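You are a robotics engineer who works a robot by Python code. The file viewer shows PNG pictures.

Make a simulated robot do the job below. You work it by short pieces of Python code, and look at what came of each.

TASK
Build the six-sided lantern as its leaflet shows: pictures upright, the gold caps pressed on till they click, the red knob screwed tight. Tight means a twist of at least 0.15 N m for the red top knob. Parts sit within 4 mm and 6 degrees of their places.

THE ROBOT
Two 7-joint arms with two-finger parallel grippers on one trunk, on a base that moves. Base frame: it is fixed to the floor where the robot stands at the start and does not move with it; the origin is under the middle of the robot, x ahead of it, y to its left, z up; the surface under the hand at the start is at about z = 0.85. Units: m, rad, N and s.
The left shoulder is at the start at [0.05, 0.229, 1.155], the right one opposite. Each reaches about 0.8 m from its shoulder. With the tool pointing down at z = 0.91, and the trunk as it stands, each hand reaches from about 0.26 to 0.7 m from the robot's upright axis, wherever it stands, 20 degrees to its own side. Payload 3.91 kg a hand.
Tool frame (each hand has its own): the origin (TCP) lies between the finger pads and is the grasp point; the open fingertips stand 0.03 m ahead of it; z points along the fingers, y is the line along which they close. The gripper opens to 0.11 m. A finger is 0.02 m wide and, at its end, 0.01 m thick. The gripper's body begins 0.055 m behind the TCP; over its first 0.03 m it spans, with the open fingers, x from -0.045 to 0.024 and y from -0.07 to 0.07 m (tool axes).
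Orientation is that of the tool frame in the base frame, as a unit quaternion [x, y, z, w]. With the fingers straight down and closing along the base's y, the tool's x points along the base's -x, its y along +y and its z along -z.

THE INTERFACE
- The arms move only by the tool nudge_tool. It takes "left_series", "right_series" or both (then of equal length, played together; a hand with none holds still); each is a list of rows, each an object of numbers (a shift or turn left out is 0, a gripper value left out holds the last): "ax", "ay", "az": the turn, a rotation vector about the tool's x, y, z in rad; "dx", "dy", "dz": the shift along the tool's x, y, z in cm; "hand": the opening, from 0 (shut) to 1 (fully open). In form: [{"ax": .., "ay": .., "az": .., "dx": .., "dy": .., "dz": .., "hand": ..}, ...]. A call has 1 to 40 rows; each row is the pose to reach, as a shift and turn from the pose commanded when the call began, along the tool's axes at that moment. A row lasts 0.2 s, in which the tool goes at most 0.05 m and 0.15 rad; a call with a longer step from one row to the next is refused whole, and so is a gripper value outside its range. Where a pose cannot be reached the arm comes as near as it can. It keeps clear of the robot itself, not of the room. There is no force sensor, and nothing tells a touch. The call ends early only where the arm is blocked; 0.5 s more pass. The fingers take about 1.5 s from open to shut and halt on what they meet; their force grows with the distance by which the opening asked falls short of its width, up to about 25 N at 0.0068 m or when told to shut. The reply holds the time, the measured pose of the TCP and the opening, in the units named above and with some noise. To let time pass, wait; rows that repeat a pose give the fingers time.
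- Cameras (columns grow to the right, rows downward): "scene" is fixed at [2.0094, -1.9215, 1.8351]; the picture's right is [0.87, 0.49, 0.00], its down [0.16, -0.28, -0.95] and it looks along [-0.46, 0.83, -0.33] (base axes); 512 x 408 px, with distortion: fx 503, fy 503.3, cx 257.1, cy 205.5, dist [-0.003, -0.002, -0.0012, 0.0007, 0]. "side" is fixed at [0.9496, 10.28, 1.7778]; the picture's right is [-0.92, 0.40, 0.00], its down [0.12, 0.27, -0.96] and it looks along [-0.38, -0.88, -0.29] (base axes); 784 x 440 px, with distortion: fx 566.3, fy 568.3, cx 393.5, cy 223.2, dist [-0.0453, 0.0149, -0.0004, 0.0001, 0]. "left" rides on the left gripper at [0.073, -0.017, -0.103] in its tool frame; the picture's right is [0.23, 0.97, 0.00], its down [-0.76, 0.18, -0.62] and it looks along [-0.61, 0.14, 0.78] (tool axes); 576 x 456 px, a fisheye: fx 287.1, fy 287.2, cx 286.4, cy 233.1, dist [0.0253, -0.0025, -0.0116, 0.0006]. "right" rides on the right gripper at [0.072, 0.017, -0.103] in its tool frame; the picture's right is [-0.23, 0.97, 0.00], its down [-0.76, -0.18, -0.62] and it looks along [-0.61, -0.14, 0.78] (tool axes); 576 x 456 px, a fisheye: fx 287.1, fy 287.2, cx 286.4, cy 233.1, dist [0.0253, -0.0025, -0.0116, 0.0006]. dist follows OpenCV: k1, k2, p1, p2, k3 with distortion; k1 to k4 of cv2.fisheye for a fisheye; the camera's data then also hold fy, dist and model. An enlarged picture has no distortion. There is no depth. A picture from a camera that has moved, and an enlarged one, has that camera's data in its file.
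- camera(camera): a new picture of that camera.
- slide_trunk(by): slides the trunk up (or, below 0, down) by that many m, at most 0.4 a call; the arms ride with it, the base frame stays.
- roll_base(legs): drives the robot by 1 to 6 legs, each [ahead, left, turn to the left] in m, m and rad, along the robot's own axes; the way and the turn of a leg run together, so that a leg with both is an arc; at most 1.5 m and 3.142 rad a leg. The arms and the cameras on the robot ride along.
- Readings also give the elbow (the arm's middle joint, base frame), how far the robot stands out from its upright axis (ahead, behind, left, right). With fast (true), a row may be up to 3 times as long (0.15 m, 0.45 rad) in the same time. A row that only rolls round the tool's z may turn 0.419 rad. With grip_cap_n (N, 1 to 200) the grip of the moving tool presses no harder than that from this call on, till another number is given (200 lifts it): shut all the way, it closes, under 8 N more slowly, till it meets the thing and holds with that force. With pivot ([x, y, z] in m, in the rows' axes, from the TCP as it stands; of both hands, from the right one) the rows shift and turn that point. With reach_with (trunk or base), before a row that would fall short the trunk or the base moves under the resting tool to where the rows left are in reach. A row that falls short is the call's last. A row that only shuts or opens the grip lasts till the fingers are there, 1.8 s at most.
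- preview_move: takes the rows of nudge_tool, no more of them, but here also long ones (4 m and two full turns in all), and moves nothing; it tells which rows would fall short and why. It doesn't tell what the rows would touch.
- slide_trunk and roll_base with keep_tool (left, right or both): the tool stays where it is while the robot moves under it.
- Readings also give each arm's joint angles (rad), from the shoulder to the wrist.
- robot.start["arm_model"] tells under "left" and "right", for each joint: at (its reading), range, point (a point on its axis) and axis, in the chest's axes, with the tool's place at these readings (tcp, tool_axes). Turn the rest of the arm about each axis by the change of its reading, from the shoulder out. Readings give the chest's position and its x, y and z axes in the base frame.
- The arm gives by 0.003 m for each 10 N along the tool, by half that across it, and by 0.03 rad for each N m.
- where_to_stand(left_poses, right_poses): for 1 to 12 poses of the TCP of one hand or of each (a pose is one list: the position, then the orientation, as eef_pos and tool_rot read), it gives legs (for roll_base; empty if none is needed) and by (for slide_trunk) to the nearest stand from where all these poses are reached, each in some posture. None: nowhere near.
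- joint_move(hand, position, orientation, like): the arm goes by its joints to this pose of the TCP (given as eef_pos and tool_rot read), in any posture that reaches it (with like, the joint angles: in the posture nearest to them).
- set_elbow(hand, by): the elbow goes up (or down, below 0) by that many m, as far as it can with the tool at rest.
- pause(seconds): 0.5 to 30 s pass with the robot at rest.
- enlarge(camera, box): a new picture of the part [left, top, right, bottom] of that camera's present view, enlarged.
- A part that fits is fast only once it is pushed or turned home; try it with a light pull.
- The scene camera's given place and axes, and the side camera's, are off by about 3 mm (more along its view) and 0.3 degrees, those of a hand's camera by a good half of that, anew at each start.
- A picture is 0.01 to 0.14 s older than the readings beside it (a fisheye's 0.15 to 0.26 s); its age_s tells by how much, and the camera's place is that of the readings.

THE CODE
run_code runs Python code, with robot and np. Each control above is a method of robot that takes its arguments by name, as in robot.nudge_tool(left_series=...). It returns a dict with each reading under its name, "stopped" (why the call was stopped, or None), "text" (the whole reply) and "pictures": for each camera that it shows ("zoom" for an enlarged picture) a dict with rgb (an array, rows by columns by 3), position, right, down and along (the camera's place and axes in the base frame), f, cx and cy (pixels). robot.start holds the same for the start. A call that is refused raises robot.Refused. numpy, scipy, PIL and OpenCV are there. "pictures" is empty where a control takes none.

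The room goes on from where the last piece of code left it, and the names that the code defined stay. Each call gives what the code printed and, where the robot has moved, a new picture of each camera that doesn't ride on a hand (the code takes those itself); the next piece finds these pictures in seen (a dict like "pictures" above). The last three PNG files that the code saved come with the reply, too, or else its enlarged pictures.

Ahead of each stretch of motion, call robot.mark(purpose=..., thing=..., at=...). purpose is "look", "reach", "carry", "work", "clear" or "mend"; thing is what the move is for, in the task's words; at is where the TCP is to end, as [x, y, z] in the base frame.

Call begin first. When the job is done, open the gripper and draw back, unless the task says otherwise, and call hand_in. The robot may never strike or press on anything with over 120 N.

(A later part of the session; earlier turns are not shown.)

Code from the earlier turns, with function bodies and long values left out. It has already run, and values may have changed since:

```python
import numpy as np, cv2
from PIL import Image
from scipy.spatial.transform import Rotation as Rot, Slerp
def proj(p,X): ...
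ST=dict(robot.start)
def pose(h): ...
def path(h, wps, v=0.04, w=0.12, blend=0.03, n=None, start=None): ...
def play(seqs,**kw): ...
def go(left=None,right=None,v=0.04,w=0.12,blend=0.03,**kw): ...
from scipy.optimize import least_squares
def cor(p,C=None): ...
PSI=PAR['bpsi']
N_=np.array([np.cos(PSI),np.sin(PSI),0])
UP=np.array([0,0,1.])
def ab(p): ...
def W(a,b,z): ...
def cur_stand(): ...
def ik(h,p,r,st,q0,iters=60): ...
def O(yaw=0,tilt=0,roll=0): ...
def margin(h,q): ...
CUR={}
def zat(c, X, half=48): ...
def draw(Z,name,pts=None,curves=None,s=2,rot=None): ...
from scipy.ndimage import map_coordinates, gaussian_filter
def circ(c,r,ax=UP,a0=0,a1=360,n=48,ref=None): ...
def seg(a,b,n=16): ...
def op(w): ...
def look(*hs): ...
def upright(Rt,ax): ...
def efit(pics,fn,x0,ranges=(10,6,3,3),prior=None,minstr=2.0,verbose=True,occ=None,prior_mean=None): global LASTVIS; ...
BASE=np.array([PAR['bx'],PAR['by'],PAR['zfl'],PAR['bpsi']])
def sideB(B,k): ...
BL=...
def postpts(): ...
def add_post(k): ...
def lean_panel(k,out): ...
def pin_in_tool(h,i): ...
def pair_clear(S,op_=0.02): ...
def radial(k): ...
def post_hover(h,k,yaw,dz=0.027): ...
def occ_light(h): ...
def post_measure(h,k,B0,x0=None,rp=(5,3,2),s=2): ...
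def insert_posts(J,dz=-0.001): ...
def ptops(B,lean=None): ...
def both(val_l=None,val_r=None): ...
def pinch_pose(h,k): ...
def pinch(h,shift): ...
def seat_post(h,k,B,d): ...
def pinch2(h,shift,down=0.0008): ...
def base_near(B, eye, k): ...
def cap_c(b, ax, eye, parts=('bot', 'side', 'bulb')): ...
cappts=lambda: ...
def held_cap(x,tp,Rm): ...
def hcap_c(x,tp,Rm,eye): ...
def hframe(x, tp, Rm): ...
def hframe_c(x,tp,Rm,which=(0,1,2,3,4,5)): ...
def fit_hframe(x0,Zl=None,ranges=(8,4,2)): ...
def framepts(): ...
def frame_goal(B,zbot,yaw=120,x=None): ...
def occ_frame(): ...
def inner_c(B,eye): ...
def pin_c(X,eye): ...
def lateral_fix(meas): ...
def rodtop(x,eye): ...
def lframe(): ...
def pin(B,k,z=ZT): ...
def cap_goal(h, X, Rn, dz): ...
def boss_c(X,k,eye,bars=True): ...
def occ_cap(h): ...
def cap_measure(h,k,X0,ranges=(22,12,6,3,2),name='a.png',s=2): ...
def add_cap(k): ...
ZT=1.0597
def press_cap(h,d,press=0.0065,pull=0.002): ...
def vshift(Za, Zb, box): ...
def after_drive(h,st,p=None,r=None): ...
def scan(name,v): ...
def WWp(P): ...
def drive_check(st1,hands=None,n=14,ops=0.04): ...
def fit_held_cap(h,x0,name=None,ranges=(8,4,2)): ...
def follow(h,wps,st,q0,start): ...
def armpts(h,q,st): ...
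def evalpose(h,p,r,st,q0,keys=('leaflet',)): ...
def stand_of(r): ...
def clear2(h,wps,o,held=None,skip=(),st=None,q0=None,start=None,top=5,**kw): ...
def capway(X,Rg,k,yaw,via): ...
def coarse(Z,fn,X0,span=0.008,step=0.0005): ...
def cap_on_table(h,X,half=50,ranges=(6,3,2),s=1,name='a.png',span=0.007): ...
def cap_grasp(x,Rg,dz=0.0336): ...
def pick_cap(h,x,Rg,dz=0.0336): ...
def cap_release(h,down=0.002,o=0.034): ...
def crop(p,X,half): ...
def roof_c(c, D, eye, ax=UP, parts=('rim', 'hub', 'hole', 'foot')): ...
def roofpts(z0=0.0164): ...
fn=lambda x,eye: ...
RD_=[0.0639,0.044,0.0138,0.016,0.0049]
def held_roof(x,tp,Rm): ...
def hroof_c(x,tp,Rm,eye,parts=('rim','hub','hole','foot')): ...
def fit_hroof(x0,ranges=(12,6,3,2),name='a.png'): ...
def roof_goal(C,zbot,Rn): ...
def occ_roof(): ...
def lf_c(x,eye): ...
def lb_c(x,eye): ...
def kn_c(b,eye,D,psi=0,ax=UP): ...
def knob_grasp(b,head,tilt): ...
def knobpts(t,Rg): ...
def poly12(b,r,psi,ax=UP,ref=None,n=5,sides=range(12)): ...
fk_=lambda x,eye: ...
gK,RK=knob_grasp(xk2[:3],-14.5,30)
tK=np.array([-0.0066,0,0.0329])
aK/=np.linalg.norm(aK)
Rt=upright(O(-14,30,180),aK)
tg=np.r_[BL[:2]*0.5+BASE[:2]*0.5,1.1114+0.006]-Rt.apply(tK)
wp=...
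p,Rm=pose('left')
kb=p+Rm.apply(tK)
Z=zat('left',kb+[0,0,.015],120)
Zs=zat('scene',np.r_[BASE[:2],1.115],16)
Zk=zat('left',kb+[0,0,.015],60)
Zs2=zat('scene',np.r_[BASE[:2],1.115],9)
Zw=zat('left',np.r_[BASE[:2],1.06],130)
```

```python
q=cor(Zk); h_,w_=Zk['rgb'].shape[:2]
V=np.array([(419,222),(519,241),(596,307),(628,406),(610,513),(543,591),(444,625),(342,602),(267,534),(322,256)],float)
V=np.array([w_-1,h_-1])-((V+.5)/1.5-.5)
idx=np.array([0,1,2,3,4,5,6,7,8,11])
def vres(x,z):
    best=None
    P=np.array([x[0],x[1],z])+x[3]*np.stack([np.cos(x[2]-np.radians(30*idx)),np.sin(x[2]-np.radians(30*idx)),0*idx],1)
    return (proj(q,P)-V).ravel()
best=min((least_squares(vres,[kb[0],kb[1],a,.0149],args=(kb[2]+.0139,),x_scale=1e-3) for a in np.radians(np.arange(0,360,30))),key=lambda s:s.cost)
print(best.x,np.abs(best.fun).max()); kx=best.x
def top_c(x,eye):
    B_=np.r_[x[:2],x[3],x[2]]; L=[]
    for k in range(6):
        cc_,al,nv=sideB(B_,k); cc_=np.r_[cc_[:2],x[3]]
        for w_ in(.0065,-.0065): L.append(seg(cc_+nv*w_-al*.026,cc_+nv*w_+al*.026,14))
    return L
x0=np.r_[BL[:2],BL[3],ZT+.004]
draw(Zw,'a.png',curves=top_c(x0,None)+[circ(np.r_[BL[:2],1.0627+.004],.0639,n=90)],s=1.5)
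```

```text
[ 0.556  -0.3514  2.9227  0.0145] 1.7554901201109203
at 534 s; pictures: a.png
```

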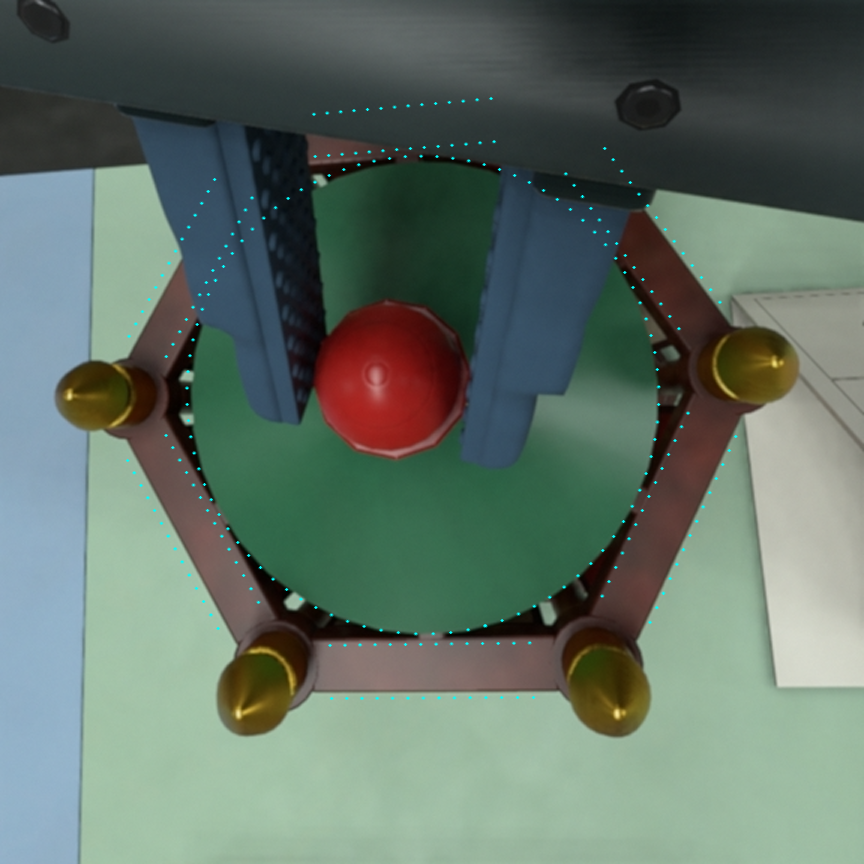

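```python
def topv(x,eye,sides):
    B_=np.r_[x[:2],x[3],x[2]]; L=[]
    for k,a0,a1 in sides:
        cc_,al,nv=sideB(B_,k); cc_=np.r_[cc_[:2],x[3]]
        for w_ in(.0065,-.0065): L.append(seg(cc_+nv*w_+al*a0,cc_+nv*w_+al*a1,14))
    return L
for k in range(6):
    cc_,al,nv=sideB(np.r_[BL[:2],ZT,BL[3]],k); print(k,(np.array([575,575])-proj(cor(Zw),cc_))*1.5,(np.array([575,575])-proj(cor(Zw),cc_+al*.02))*1.5)
qs=cor(Zs2)
def ray_at(qs,u,v,X):
    d=qs['along']+qs['right']*(u-qs['cx'])/qs['f']+qs['down']*(v-qs['cy'])/qs['f']; d/=np.linalg.norm(d); return qs['position']+d*((X-qs['position'])@d)
X=np.r_[BASE[:2],1.115]
print('knob width',np.linalg.norm(ray_at(qs,423/2,390/2,X)-ray_at(qs,643/2,378/2,X)),'hub',np.linalg.norm(ray_at(qs,435/2,500/2,X)-ray_at(qs,641/2,490/2,X)))
```

```text
0 [665.045  512.9179] [697.1207 444.0282]
1 [637.3115 238.6812] [595.0583 181.4398]
2 [403.0575 131.6706] [336.388  137.2937]
3 [195.0236 268.2854] [162.4188 328.387 ]
4 [195.9019 526.6004] [231.1607 590.9283]
5 [430.0331 665.0454] [506.5698 664.3847]
knob width 0.029651722833095966 hub 0.027757219889119587
at 534 s; pictures: none, as the robot has not moved
```

```python
sides=[(0,-.026,.026),(4,-.026,.026),(5,-.026,.026),(1,-.026,0),(3,.003,.026)]
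ft=lambda x,eye: topv(x,eye,sides)
xf=efit([Zw],ft,np.r_[BL[:2]+[-.0008,0.0005],BL[3],ZT],ranges=(5,3,2,2))
hd=np.array([np.cos(PSI-np.radians(14)),np.sin(PSI-np.radians(14)),0])
fr=lambda x,eye: [circ(x[:3],.0639,UP,-100,100,60,ref=hd),circ(x[:3],.0639,UP,168,192,10,ref=hd)]
xr=efit([Zw],fr,np.r_[BL[:2],1.0667],ranges=(5,3,2,2))
draw(Zw,'a.png',curves=ft(xf,None)+fr(xr,None),s=1.5)
for zz in(kb[2]+.0139,kb[2]+.0099):
    s=least_squares(vres,kx,args=(zz,),x_scale=1e-3); print(zz,s.x)
print('scene right',qs['right'],qs['along'])
```

```text
efit [ 0.5552 -0.3524 -0.2379  1.0585] n 136 med 0.30 in 0.96
efit [ 0.5556 -0.3526  1.0639] n 67 med 0.20 in 0.96
1.1361000407421162 [ 0.556  -0.3514  2.9227  0.0145]
1.1321000407421162 [ 0.5557 -0.3518  2.9227  0.0149]
scene right [0.8746 0.4848 0.0007] [-0.4574  0.8256 -0.3305]
at 534 s; pictures: a.png
```

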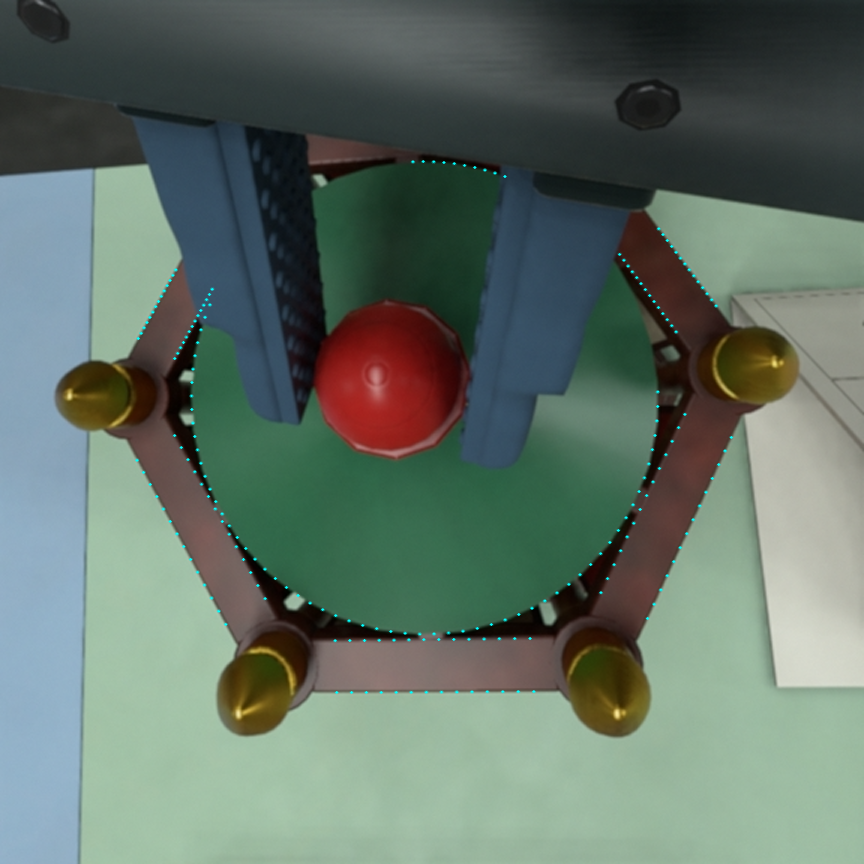

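```python
p,Rm=pose('left')
kb=np.array([0.5557,-0.3518,1.1181]); tK=Rm.inv().apply(kb-p); print(tK)
ZS_H=Zs2; 
def scz(): return zat('scene',np.r_[BASE[:2],1.115],9)
d=np.array([-0.0005,-0.0006,0]); Ru=upright(Rm,aK); 
pk=lambda kbb,R_: kbb-R_.apply(tK)
seq=[(pk(kb+d-[0,0,z_],Ru),Ru,None) for z_ in(.002,.004,.0055,.007,.0085,.010)]
robot.mark(purpose='carry',thing='red knob',at=[float(x) for x in seq[-1][0]])
play({'left':seq})
look()
p2,Rm2=pose('left'); print('knob bottom',p2+Rm2.apply(tK),Rm2.apply(aK))
Zs3=scz(); draw(Zs3,'b.png',s=2)
Zw3=zat('left',np.r_[BASE[:2],1.06],130); draw(Zw3,'a.png',s=1.5)
```

```text
[-0.0086  0.0003  0.0365]
left p [ 0.5467 -0.3471  1.1444] z [ 0.446  -0.2318 -0.8645] y [-0.4659 -0.8849 -0.0031] open 0.029 q [ 1.88  0.37 -1.76  1.81 -1.74  1.73  2.16] elb [ 0.72 -0.15  1.35]
knob bottom [ 0.5549 -0.3541  1.1086] [-0.0025  0.0017  1.    ]
at 535 s; pictures: scene, side, b.png, a.png
```

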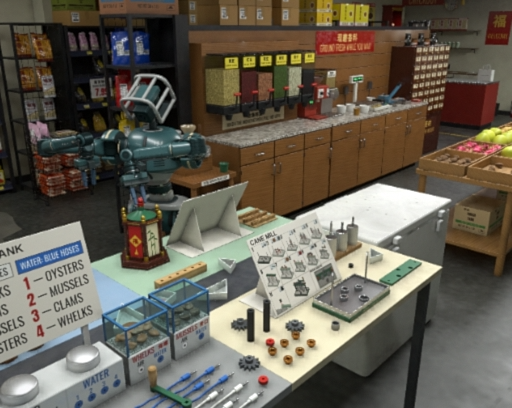

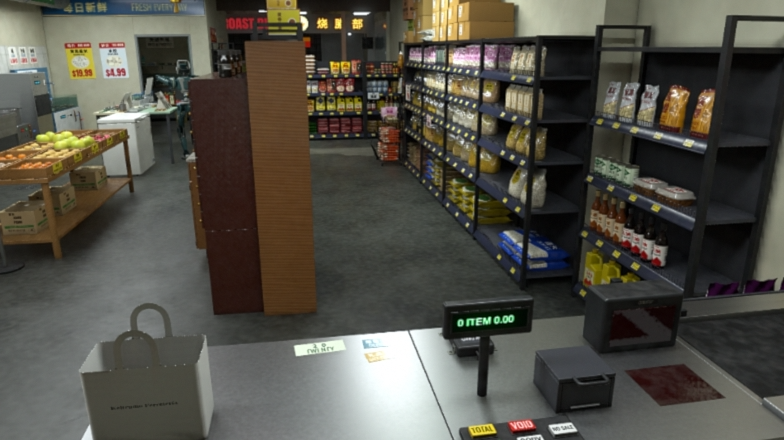

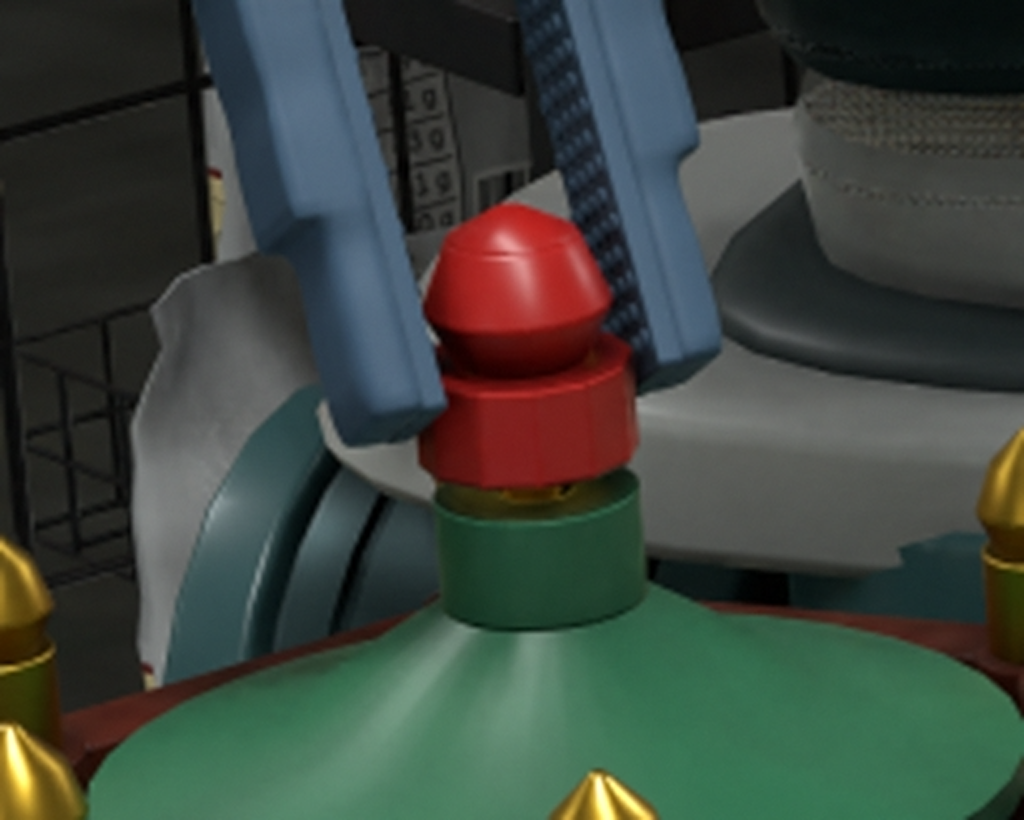

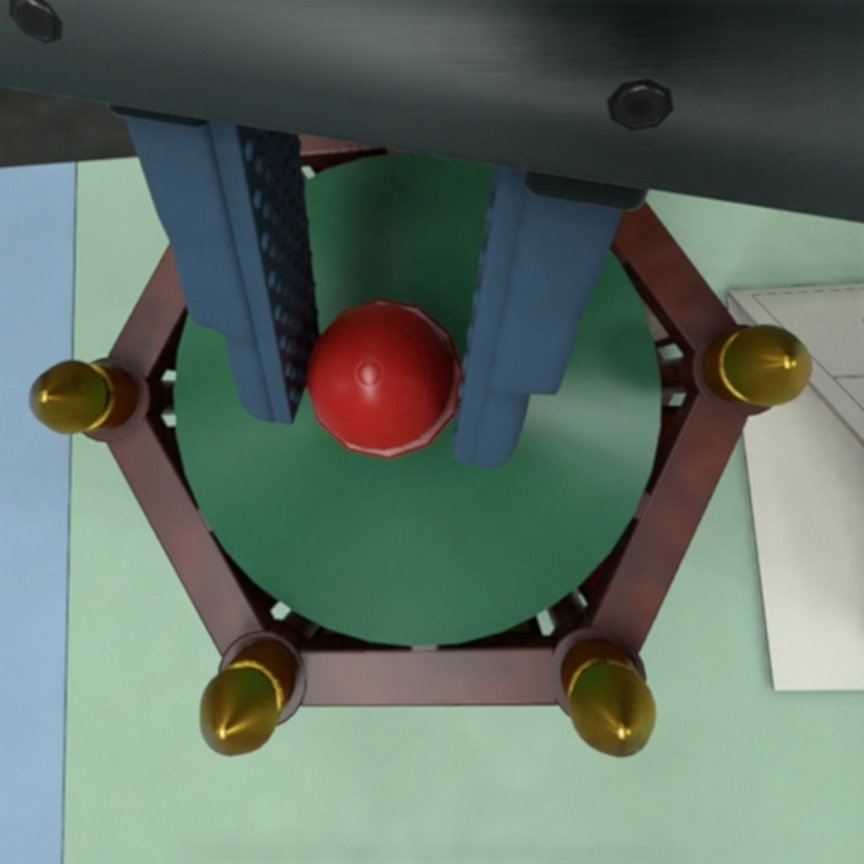

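```python
xf=efit([Zw3],ft,np.r_[xf[:2]+[-.0003,-.001],BL[3],ZT],ranges=(6,3,2,2))
p2,Rm2=pose('left'); kb2=p2+Rm2.apply(tK); print('knob - frame',(kb2[:2]-xf[:2])*1000, kb2[2]-xf[3])
draw(Zw3,'a.png',curves=ft(xf,None)+poly12(kb2+[0,0,.0139],.0149,2.9227),s=1.5)
print(vshift(ZS_H,Zs3,(215,70,310,150)))
print(vshift(ZS_H,Zs3,(215,265,330,330)))
```

```text
efit [ 0.5554 -0.3539 -0.2362  1.0583] n 138 med 0.24 in 0.96
knob - frame [-0.5475 -0.1909] 0.050299054532355614
(np.int64(-11), np.int64(5), 0.7381316423416138)
(np.int64(6), np.int64(21), 0.9624926447868347)
at 535 s; pictures: a.png
```

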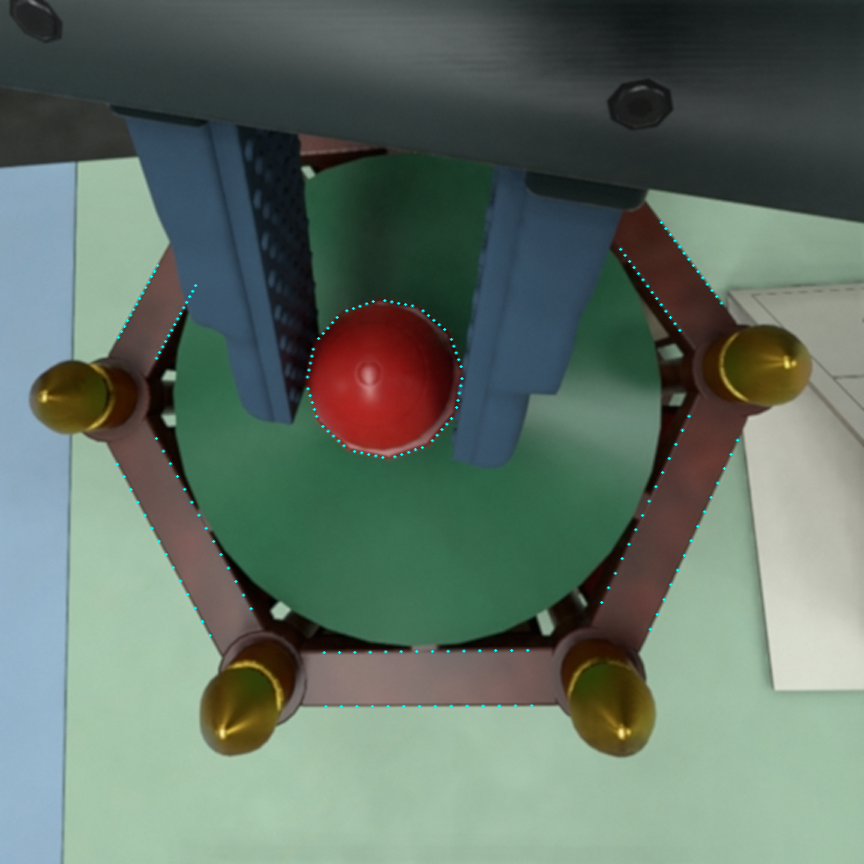

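```python
p,Rm=pose('left')
d=np.array([0.0003,0.0001,0])
robot.mark(purpose='work',thing='red knob',at=[float(x) for x in p+d-[0,0,.002]])
play({'left':[(p+d-[0,0,z_],Rm,None) for z_ in(.001,.002)]})
look()
Zs4=scz(); draw(Zs4,'b.png',s=2)
print('knob',vshift(Zs3,Zs4,(440,215,600,480)),'finger',vshift(Zs3,Zs4,(270,200,420,450)),'roof',vshift(Zs3,Zs4,(430,540,660,660)))
```

```text
left p [ 0.5467 -0.347   1.1443] z [ 0.4455 -0.2337 -0.8642] y [-0.4663 -0.8846 -0.0012] open 0.029 q [ 1.88  0.37 -1.76  1.81 -1.74  1.73  2.16] elb [ 0.72 -0.15  1.35]
knob (np.int64(0), np.int64(0), 0.9989756345748901) finger (np.int64(0), np.int64(0), 0.9985965490341187) roof (np.int64(0), np.int64(0), 0.9989211559295654)
at 537 s; pictures: scene, side, b.png
```

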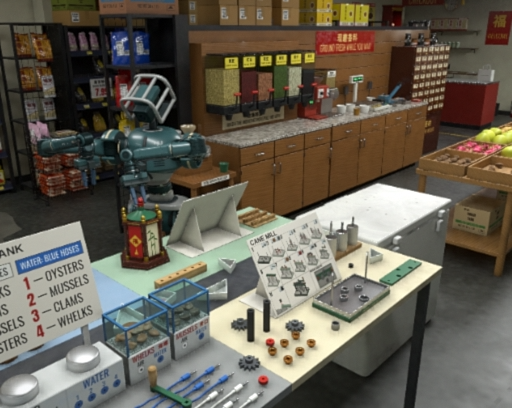

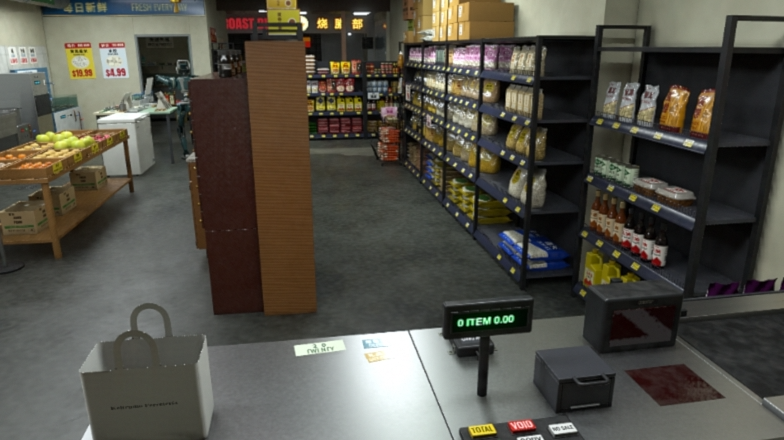

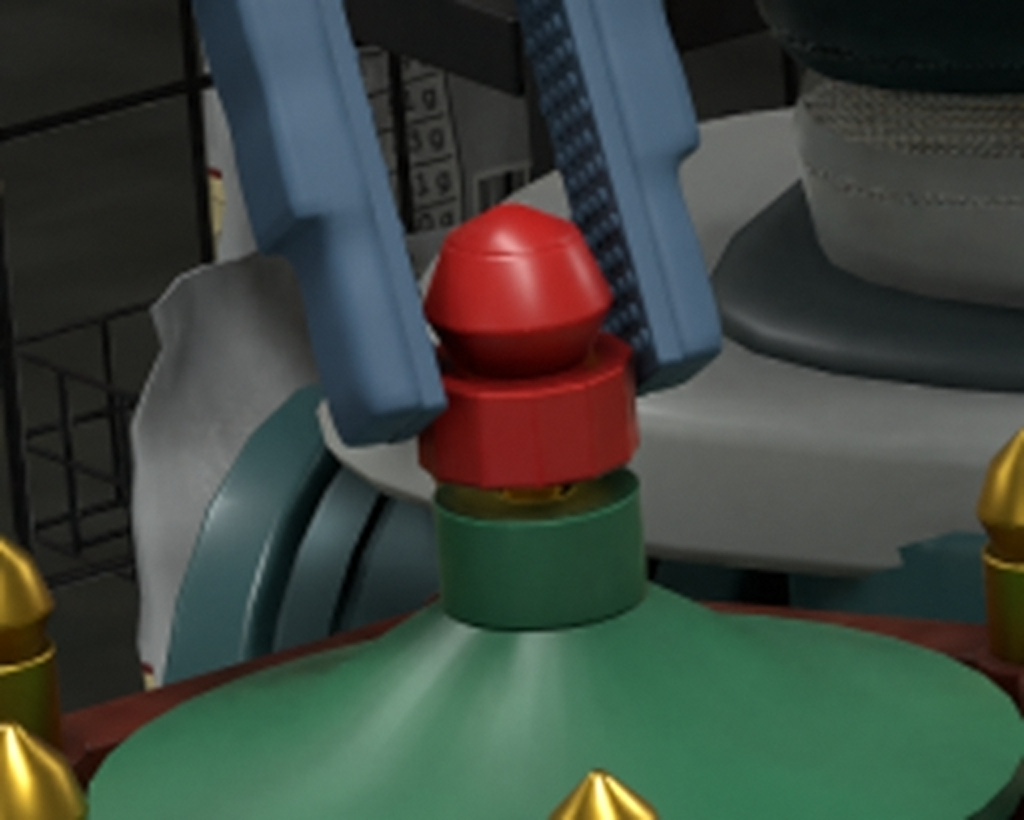

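```python
p,Rm=pose('left'); kb=p+Rm.apply(tK); print(kb,Rm.apply(aK))
def orbit(p,Rm,c,ang,dz=0,step=0.12):
    n=int(np.ceil(abs(ang)/step)); out=[]
    for k in range(1,n+1):
        Rz=Rot.from_rotvec([0,0,ang*k/n]); out.append((c+Rz.apply(p-c)+[0,0,dz*k/n],Rz*Rm,None))
    return out
st=cur_stand(); q=np.array(ST['left_joint angles'],float)
for i,(pp,rr,_) in enumerate(orbit(p,Rm,kb,np.radians(-210),step=np.radians(5))):
    q,e,el,wr_=ik('left',pp,rr,st,q,30); m=margin('left',q)
    if i%3==2: print(-5*(i+1),np.round(q,2),'e %.4f m %.2f j%d'%(e,m.min(),m.argmin()+1),np.round(el,2))
print([j['range'] for j in robot.start['arm_model']['left']['joints']] if 'joints' in robot.start['arm_model']['left'] else robot.start['arm_model']['left'])
```

```text
[ 0.5556 -0.3531  1.1079] [-0.0039  0.0036  1.    ]
-15 [ 1.89  0.45 -1.76  1.92 -1.81  1.63  1.96] e 0.0000 m 0.38 j6 [0.74 0.05 1.35]
-30 [ 1.89  0.54 -1.76  2.   -1.86  1.52  1.73] e 0.0000 m 0.49 j6 [0.76 0.07 1.34]
-45 [ 1.88  0.63 -1.75  2.06 -1.88  1.39  1.47] e 0.0000 m 0.45 j4 [0.78 0.09 1.34]
-60 [ 1.87  0.72 -1.74  2.08 -1.85  1.26  1.18] e 0.0000 m 0.43 j4 [0.79 0.12 1.33]
-75 [ 1.85  0.8  -1.73  2.07 -1.77  1.14  0.84] e 0.0000 m 0.45 j4 [0.8  0.14 1.32]
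-90 [ 1.82  0.85 -1.71  2.02 -1.63  1.06  0.46] e 0.0000 m 0.50 j4 [0.8  0.15 1.31]
-105 [ 1.78  0.86 -1.67  1.94 -1.45  1.05  0.06] e 0.0000 m 0.57 j4 [0.8  0.15 1.3 ]
-120 [ 1.73  0.85 -1.63  1.84 -1.29  1.1  -0.32] e 0.0000 m 0.68 j4 [0.8  0.15 1.29]
-135 [ 1.69  0.81 -1.58  1.72 -1.16  1.2  -0.66] e 0.0000 m 0.79 j4 [0.8  0.13 1.29]
-150 [ 1.66  0.74 -1.55  1.59 -1.07  1.34 -0.97] e 0.0000 m 0.67 j6 [0.79 0.11 1.28]
-165 [ 1.64  0.66 -1.53  1.46 -1.02  1.48 -1.24] e 0.0000 m 0.52 j6 [0.78 0.09 1.28]
-180 [ 1.64  0.57 -1.52  1.33 -1.01  1.63 -1.49] e 0.0000 m 0.37 j6 [0.77 0.07 1.28]
-195 [ 1.64  0.47 -1.52  1.21 -1.02  1.77 -1.74] e 0.0000 m 0.23 j6 [0.76 0.04 1.28]
-210 [ 1.64  0.38 -1.54  1.1  -1.05  1.9  -1.98] e 0.0000 m 0.11 j6 [0.74 0.02 1.28]
{'at': [1.98409, 0.41696, -1.49627, 1.66138, -1.16605, 1.76767, -1.84028], 'range': [[-1.15192, 2.96706], [-0.40143, 2.56563], [-2.56563, 2.56563], [0.03491, 2.51327], [-2.86234, 2.86234], [-2.00713, 2.00713], [-3.00197, 3.00197]], 'point': [[0.05, 0.1646, 0.0], [0.05, 0.229, 0.0], [0.1279, 0.2667, 0.0341], [0.3164, 0.3363, 0.1184], [0.3589, 0.252, 0.145], [0.4125, 0.0593, 0.1851], [0.4125, 0.0593, 0.1301]], 'axis': [[0.0, -1.0, 0.0], [-0.4016, 0.0, 0.9158], [-0.8373, -0.405, -0.3672], [0.4281, -0.0681, -0.9011], [-0.2628, 0.9447, -0.1963], [0.9634, 0.2681, 0.0004], [-0.0005, 0.0005, 1.0]], 'slides': [False, False, False, False, False, False, False], 'tcp': [0.4126, 0.0592, -0.0049], 'tool_axes': [[-1.0, -0.0019, -0.0005], [-0.0019, 1.0, -0.0005], [0.0005, -0.0005, -1.0]]}
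at 537 s; pictures: none, as the robot has not moved
```

```python
p,Rm=pose('left')
Rm=upright(Rm,aK)  # only fixes the axis used for the rows
ST['left_tool_rot']=list(Rm.as_quat())
kb=p+Rm.apply(tK)
def orbit(p,Rm,c,ang,dz=0,step=0.12):
    n=int(np.ceil(abs(ang)/step))+1; out=[]
    s=np.r_[0.5,np.ones(n-2),0.5].cumsum(); s/=s[-1]
    for f in s:
        Rz=Rot.from_rotvec([0,0,ang*f]); out.append((c+Rz.apply(p-c)+[0,0,dz*f],Rz*Rm,None))
    return out
seq=orbit(p,Rm,kb,np.radians(-120),dz=-0.0002)
clear2('left',[(a,b) for a,b,_ in seq[1::2]],0.029,skip=['table','rod'])
robot.mark(purpose='work',thing='red knob',at=[float(x) for x in seq[-1][0]])
play({'left':seq})
look()
p2,Rm2=pose('left'); print('knob bottom',p2+Rm2.apply(tK),Rm2.apply(aK),ST['left_opening'])
Zs5=scz(); draw(Zs5,'b.png',s=2)
print('knob',vshift(Zs4,Zs5,(440,215,600,340)),'roof',vshift(Zs4,Zs5,(430,540,660,660)),'cap',vshift(Zs4,Zs5,(0,720,90,880)))
Zw5=zat('left',np.r_[BASE[:2],1.06],130); draw(Zw5,'a.png',s=1.5)
```

```text
rows 19 err 0.0001 margin 0.29 j6@0 q [ 1.74  0.85 -1.63  1.84 -1.3   1.1  -0.3 ] elb [0.8  0.15 1.29] hand-L_roof 9@16 hand-L_cap3 53@6 hand-L_cap2 54@14 hand-L_frame 54@16 hand-L_cap1 54@0
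left p [ 0.566  -0.3463  1.1442] z [-0.4287 -0.2737 -0.861 ] y [-0.5376  0.8432 -0.0004] open 0.029 q [ 1.7   0.85 -1.6   1.82 -1.28  1.12 -0.38] elb [ 0.82 -0.05  1.29]
knob bottom [ 0.555  -0.3525  1.1081] [0.0055 0.0048 1.    ] 0.029
knob (np.int64(-25), np.int64(-25), 0.10150334984064102) roof (np.int64(0), np.int64(0), 0.8704242706298828) cap (np.int64(0), np.int64(0), 0.9493237137794495)
at 541 s; pictures: scene, side, b.png, a.png
```

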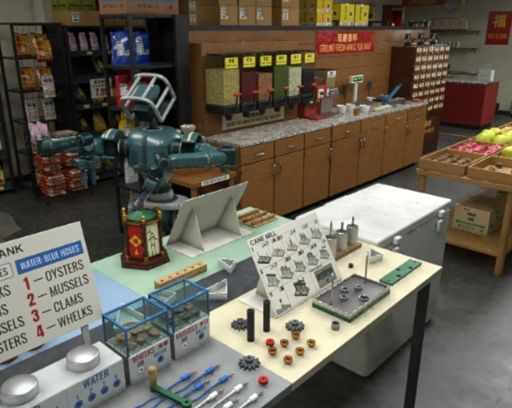

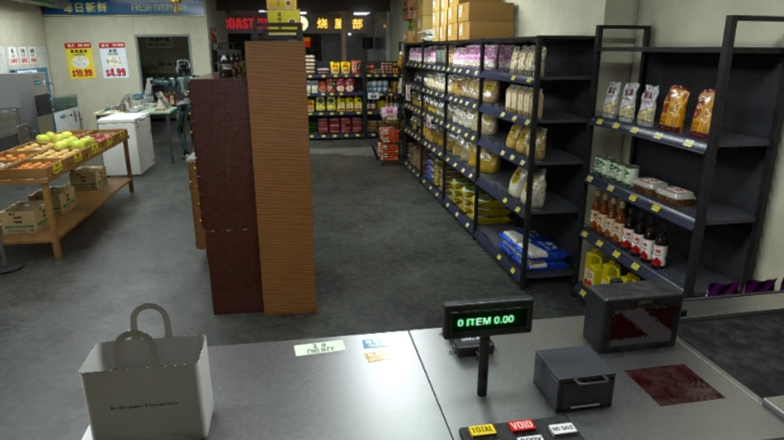

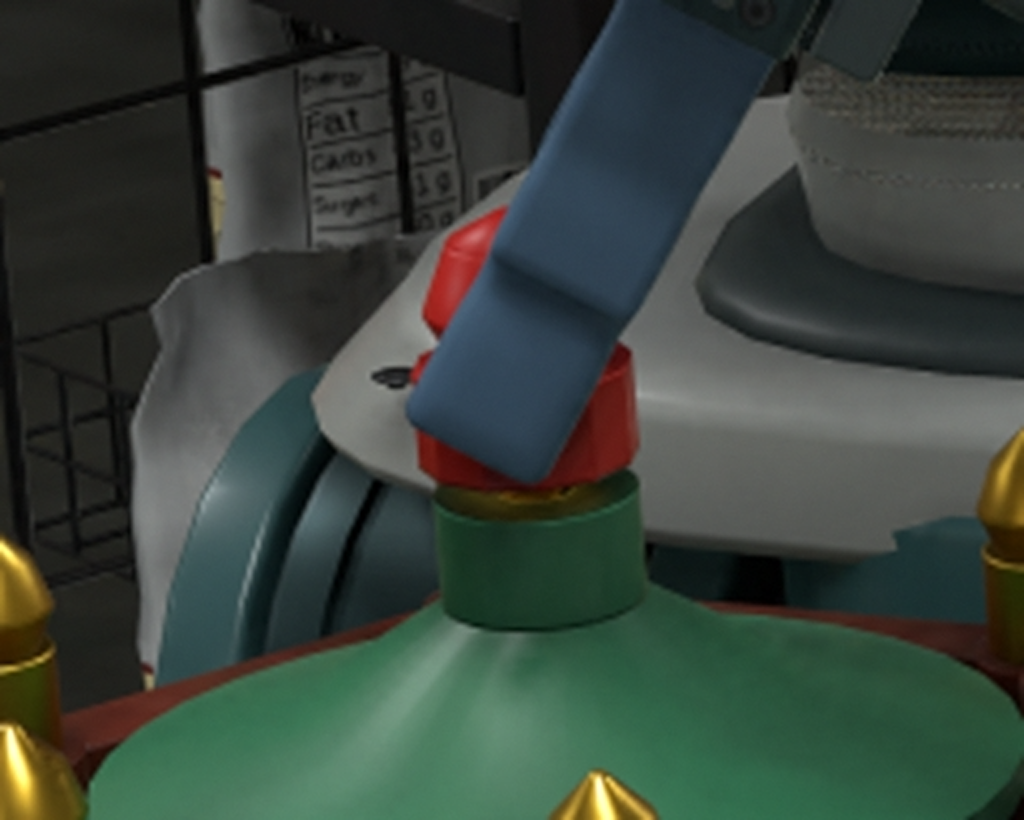

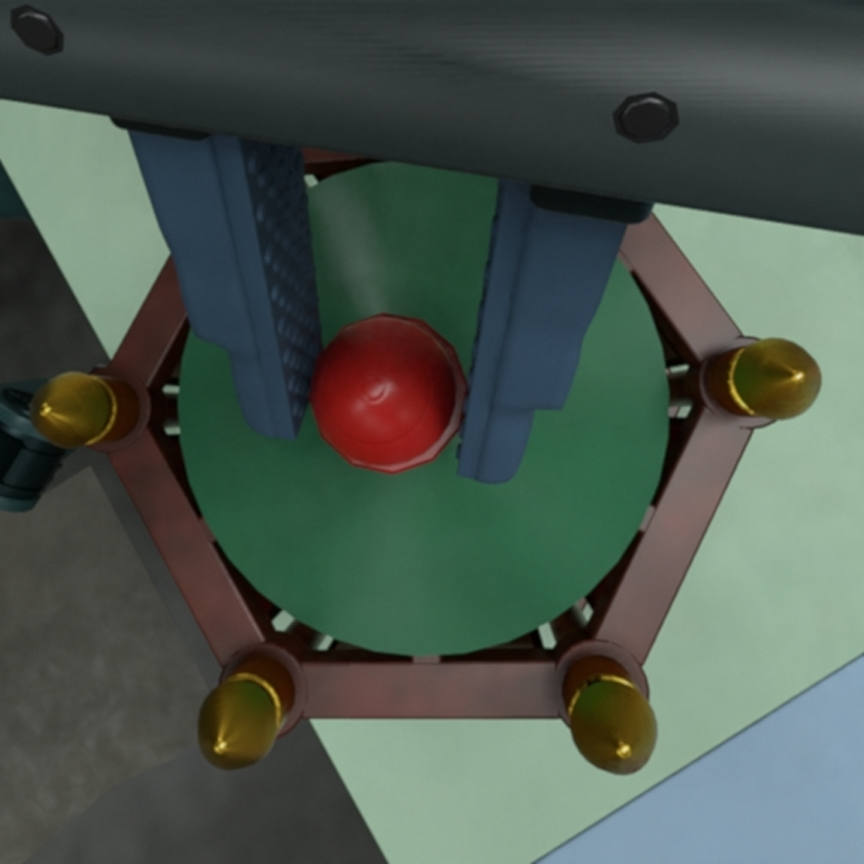

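```python
def redness(Z):
    a=draw(Z,None).astype(float); return np.clip((a[...,0]-np.maximum(a[...,1],a[...,2]))/(a.sum(2)/3+15),0,None)
def knob_edges(Z):
    R_=redness(Z); out={}
    for name,cols,(y0,y1),sg in(('botL',range(436,470,6),(455,530),-1),('botR',range(570,625,6),(455,530),-1),('topL',range(455,495,6),(190,290),1)):
        v=[]
        for c in cols:
            pr=gaussian_filter(R_[:,c-2:c+3].mean(1),1.0); g=sg*np.gradient(pr)[y0:y1]; j=g.argmax(); a,b,cc=g[j-1],g[j],g[min(j+1,len(g)-1)]; v.append(y0+j+0.5*(a-cc)/(a-2*b+cc))
        out[name]=np.round(v,1)
    return out
e4=knob_edges(Zs4); e5=knob_edges(Zs5)
for k in e4: print(k,e4[k],np.round(e5[k]-e4[k],1))
A=draw(Zs4,None)[180:560,380:680]; B_=draw(Zs5,None)[180:560,380:680]
Image.fromarray(cv2.resize(np.hstack([A,B_]),None,fx=2,fy=2,interpolation=cv2.INTER_CUBIC)).save('a.png')
print(cur_stand())
```

```text
botL [477.5 481.2 481.8 482.8 484.2 485.4] [1.7 1.7 3.3 2.7 2.1 2.6]
botR [483.5 482.1 481.  479.8 478.9 474.6 471.6 470.  466.4 462.5] [2.9 2.7 1.6 2.4 3.7 3.8 2.6 3.  3.3 3. ]
topL [229.8 224.9 219.7 217.1 213.3 208.7 206.7] [1.9 3.6 5.5 4.9 5.1 6.5 6. ]
(np.float64(0.2796413161560187), np.float64(0.14021388768067727), np.float64(-58.396924109053046), np.float64(0.10850000000000004))
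at 541 s; pictures: a.png
```

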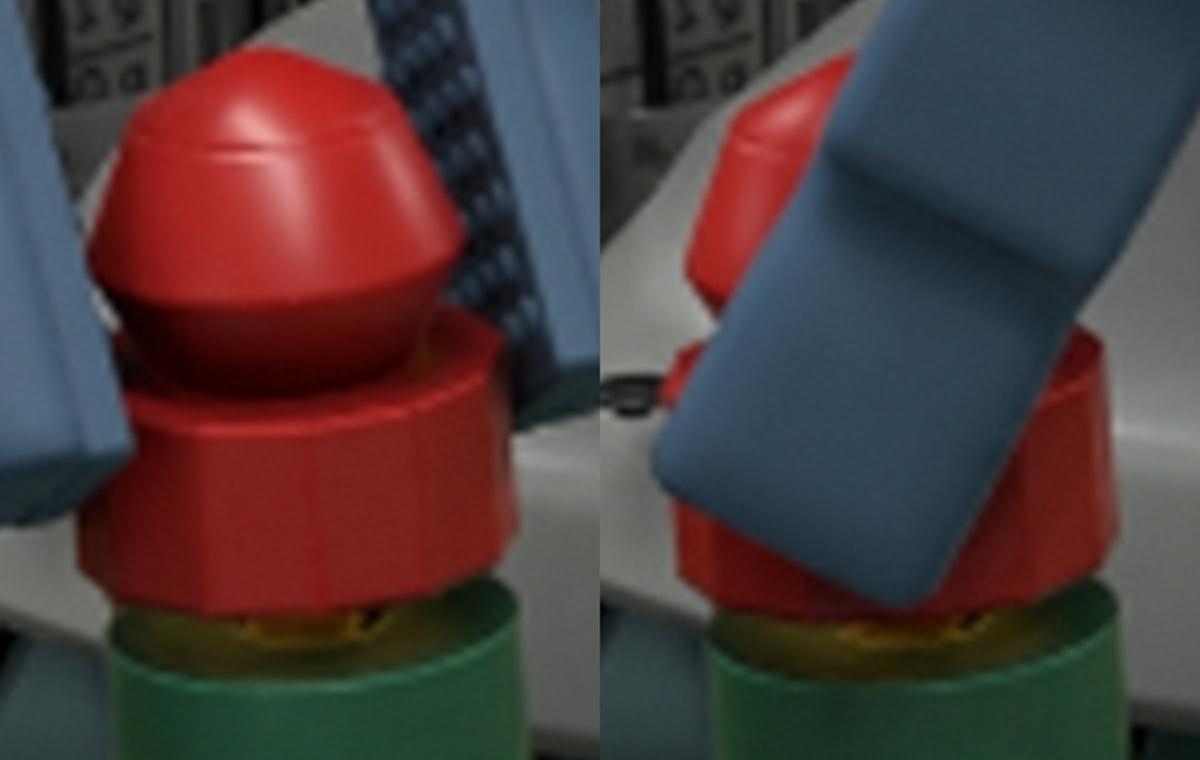

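```python
p,Rm=pose('left')
Rm=upright(Rm,aK); ST['left_tool_rot']=list(Rm.as_quat())
kb=p+Rm.apply(tK)
seq=orbit(p,Rm,kb,np.radians(-60),dz=0)
clear2('left',[(a,b) for a,b,_ in seq[1::2]],0.029,skip=['table','rod'])
robot.mark(purpose='work',thing='red knob',at=[float(x) for x in seq[-1][0]])
play({'left':seq})
look()
p2,Rm2=pose('left'); print('knob bottom',p2+Rm2.apply(tK),Rm2.apply(aK),ST['left_opening'])
Zs6=scz(); draw(Zs6,'b.png',s=2)
e6=knob_edges(Zs6)
for k in e4: print(k,np.round(e6[k]-e4[k],1))
print('roof',vshift(Zs4,Zs6,(430,540,660,660)),'cap',vshift(Zs4,Zs6,(0,720,90,880)))
Zw6=zat('left',np.r_[BASE[:2],1.06],130); draw(Zw6,'a.png',s=1.5)
```

```text
rows 11 err 0.0001 margin 0.34 j6@10 q [ 1.62  0.55 -1.51  1.31 -1.02  1.67 -1.55] elb [0.77 0.06 1.28] hand-L_roof 9@10 hand-L_cap4 54@9 hand-L_cap1 54@6 hand-L_frame 54@1 hand-L_cap2 55@2
left p [ 0.5664 -0.3578  1.1428] z [-0.4475  0.2336 -0.8632] y [ 0.4645  0.8856 -0.0012] open 0.029 q [ 1.63  0.54 -1.51  1.29 -1.01  1.68 -1.56] elb [ 0.76 -0.12  1.28]
knob bottom [ 0.5549 -0.3529  1.1082] [ 0.0066 -0.0021  1.    ] 0.029
code202:8: RuntimeWarning: invalid value encountered in scalar divide
  pr=gaussian_filter(R_[:,c-2:c+3].mean(1),1.0); g=sg*np.gradient(pr)[y0:y1]; j=g.argmax(); a,b,cc=g[j-1],g[j],g[min(j+1,len(g)-1)]; v.append(y0+j+0.5*(a-cc)/(a-2*b+cc))
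botL [2.4 4.  3.9 3.8 4.  3.9]
botR [3.7 3.5 4.3 3.3 3.8 4.  6.9 4.1 4.4 7.2]
topL [ nan 64.6 55.4 32.9  4.   8.2  7.2]
roof (np.int64(1), np.int64(1), 0.7398315072059631) cap (np.int64(0), np.int64(0), 0.9621127843856812)
at 544 s; pictures: scene, side, b.png, a.png
```

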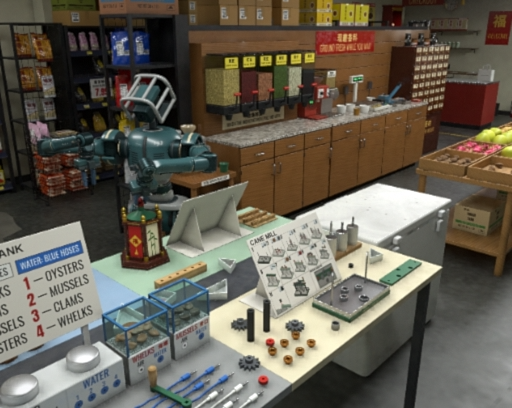

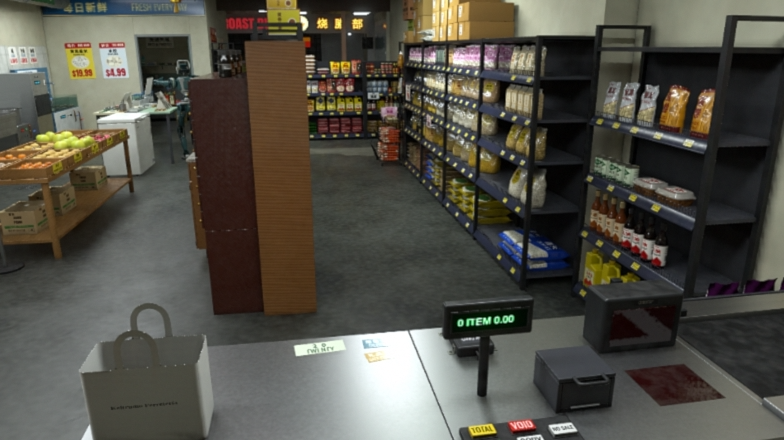

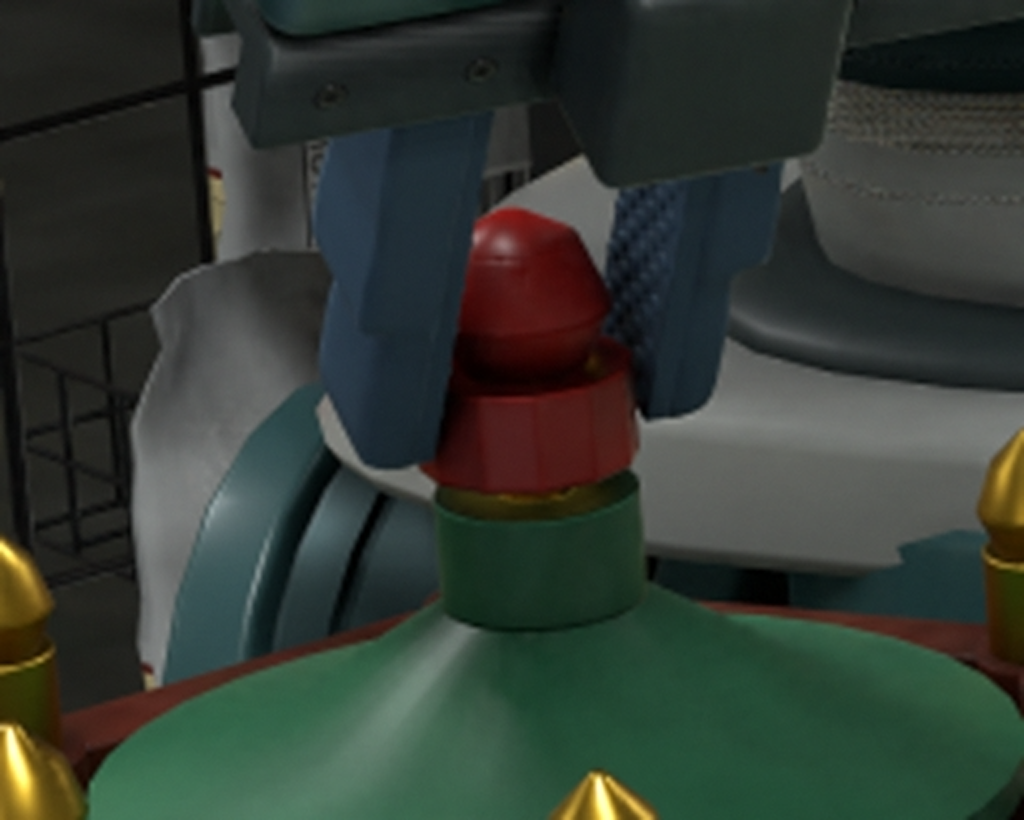

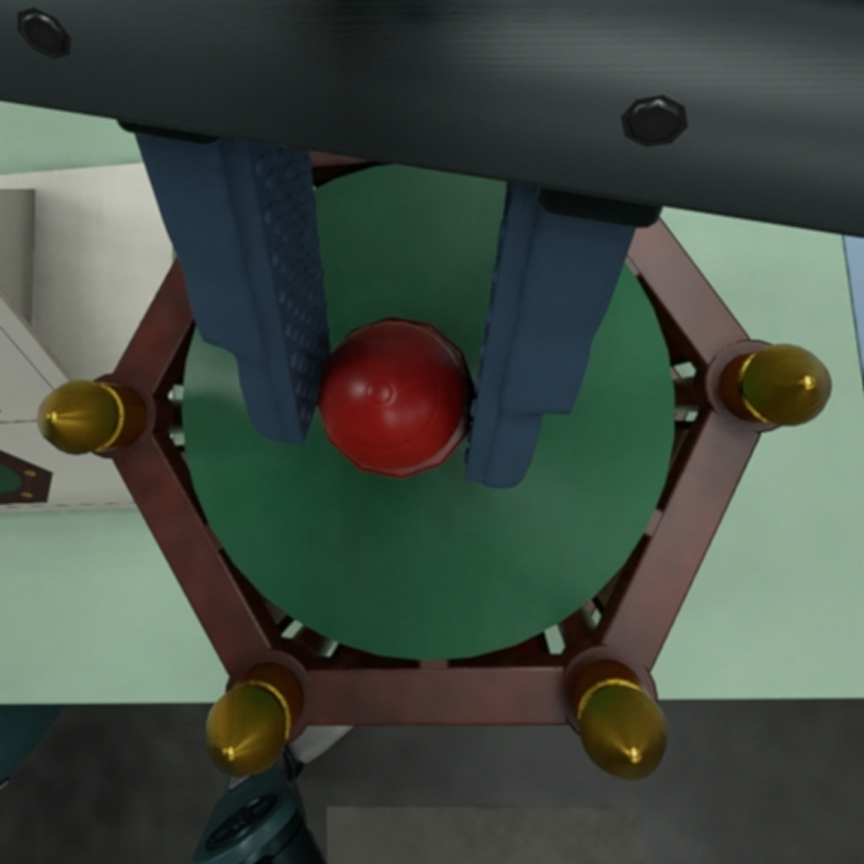

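```python
AX=np.array([0.5551,-0.3531]); p,Rm=pose('left')
pv=np.r_[AX,1.1082+0.0015+0.0296+0.002]   # 2 mm: the hand sinks by its overtravel when it lets go
Rv=O(16,0,0); print((Rm.inv()*Rv).magnitude())
wp=[(pv,Rv,None,.02)]
clear2('left',wp,0.045,skip=['table','rod'])
seq=[(p,Rm,op(0.045))]+[(a,b,op(0.045)) for a,b,_ in path('left',wp,w=0.13)]
robot.mark(purpose='reach',thing='red knob',at=[float(x) for x in pv-[0,0,.002]])
play({'left':seq})
look()
p2,Rm2=pose('left'); print(p2,(Rm2*Rv.inv()).as_rotvec(),ST['left_joint angles'])
Zs7=scz(); draw(Zs7,'b.png',s=2)
e7=knob_edges(Zs7)
for k in e4: print(k,np.round(e7[k]-e4[k],1))
KBOX=None
def kzoom():
    global KBOX
    if KBOX is None:
        p_,R_=pose('left'); u,v=proj(cor(CUR['left']),p_+R_.apply([0,0,.018])); KBOX=[int(u-64),int(v-64),int(u+64),int(v+64)]
    Z=robot.enlarge(camera='left',box=KBOX)['pictures']['zoom']; Z['cam']='left'; return Z
K7=kzoom(); draw(K7,'a.png',s=1.5,pts={'ax':p2+Rm2.apply([0,0,.0311-.033])})
```

```text
0.7431462571513031
rows 9 err 0.0001 margin 0.34 j6@0 q [ 1.83  0.51 -1.71  1.6  -1.34  1.56 -0.76] elb [0.76 0.06 1.33] hand-L_roof 11@8 hand-L_cap4 44@8 hand-L_cap1 45@8 hand-L_cap2 49@8 hand-L_frame 52@5
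left p [ 0.5583 -0.3513  1.1396] z [ 0.0101 -0.0038 -0.9999] y [-0.044   0.999  -0.0042] open 0.0452 q [ 1.83  0.51 -1.71  1.61 -1.35  1.55 -0.76] elb [ 0.75 -0.12  1.33]
[ 0.5551 -0.3536  1.1389] [-0.0039 -0.0093  0.0016] [1.831, 0.508, -1.712, 1.611, -1.354, 1.553, -0.759]
botL [nan nan nan nan nan nan]
botR [4.1 3.5 4.3 4.1 4.5 3.6 5.5 4.3 4.1 6.8]
topL [1.8 5.4 6.6 5.9 6.5 8.9 7.4]
at 547 s; pictures: scene, side, b.png, a.png
```

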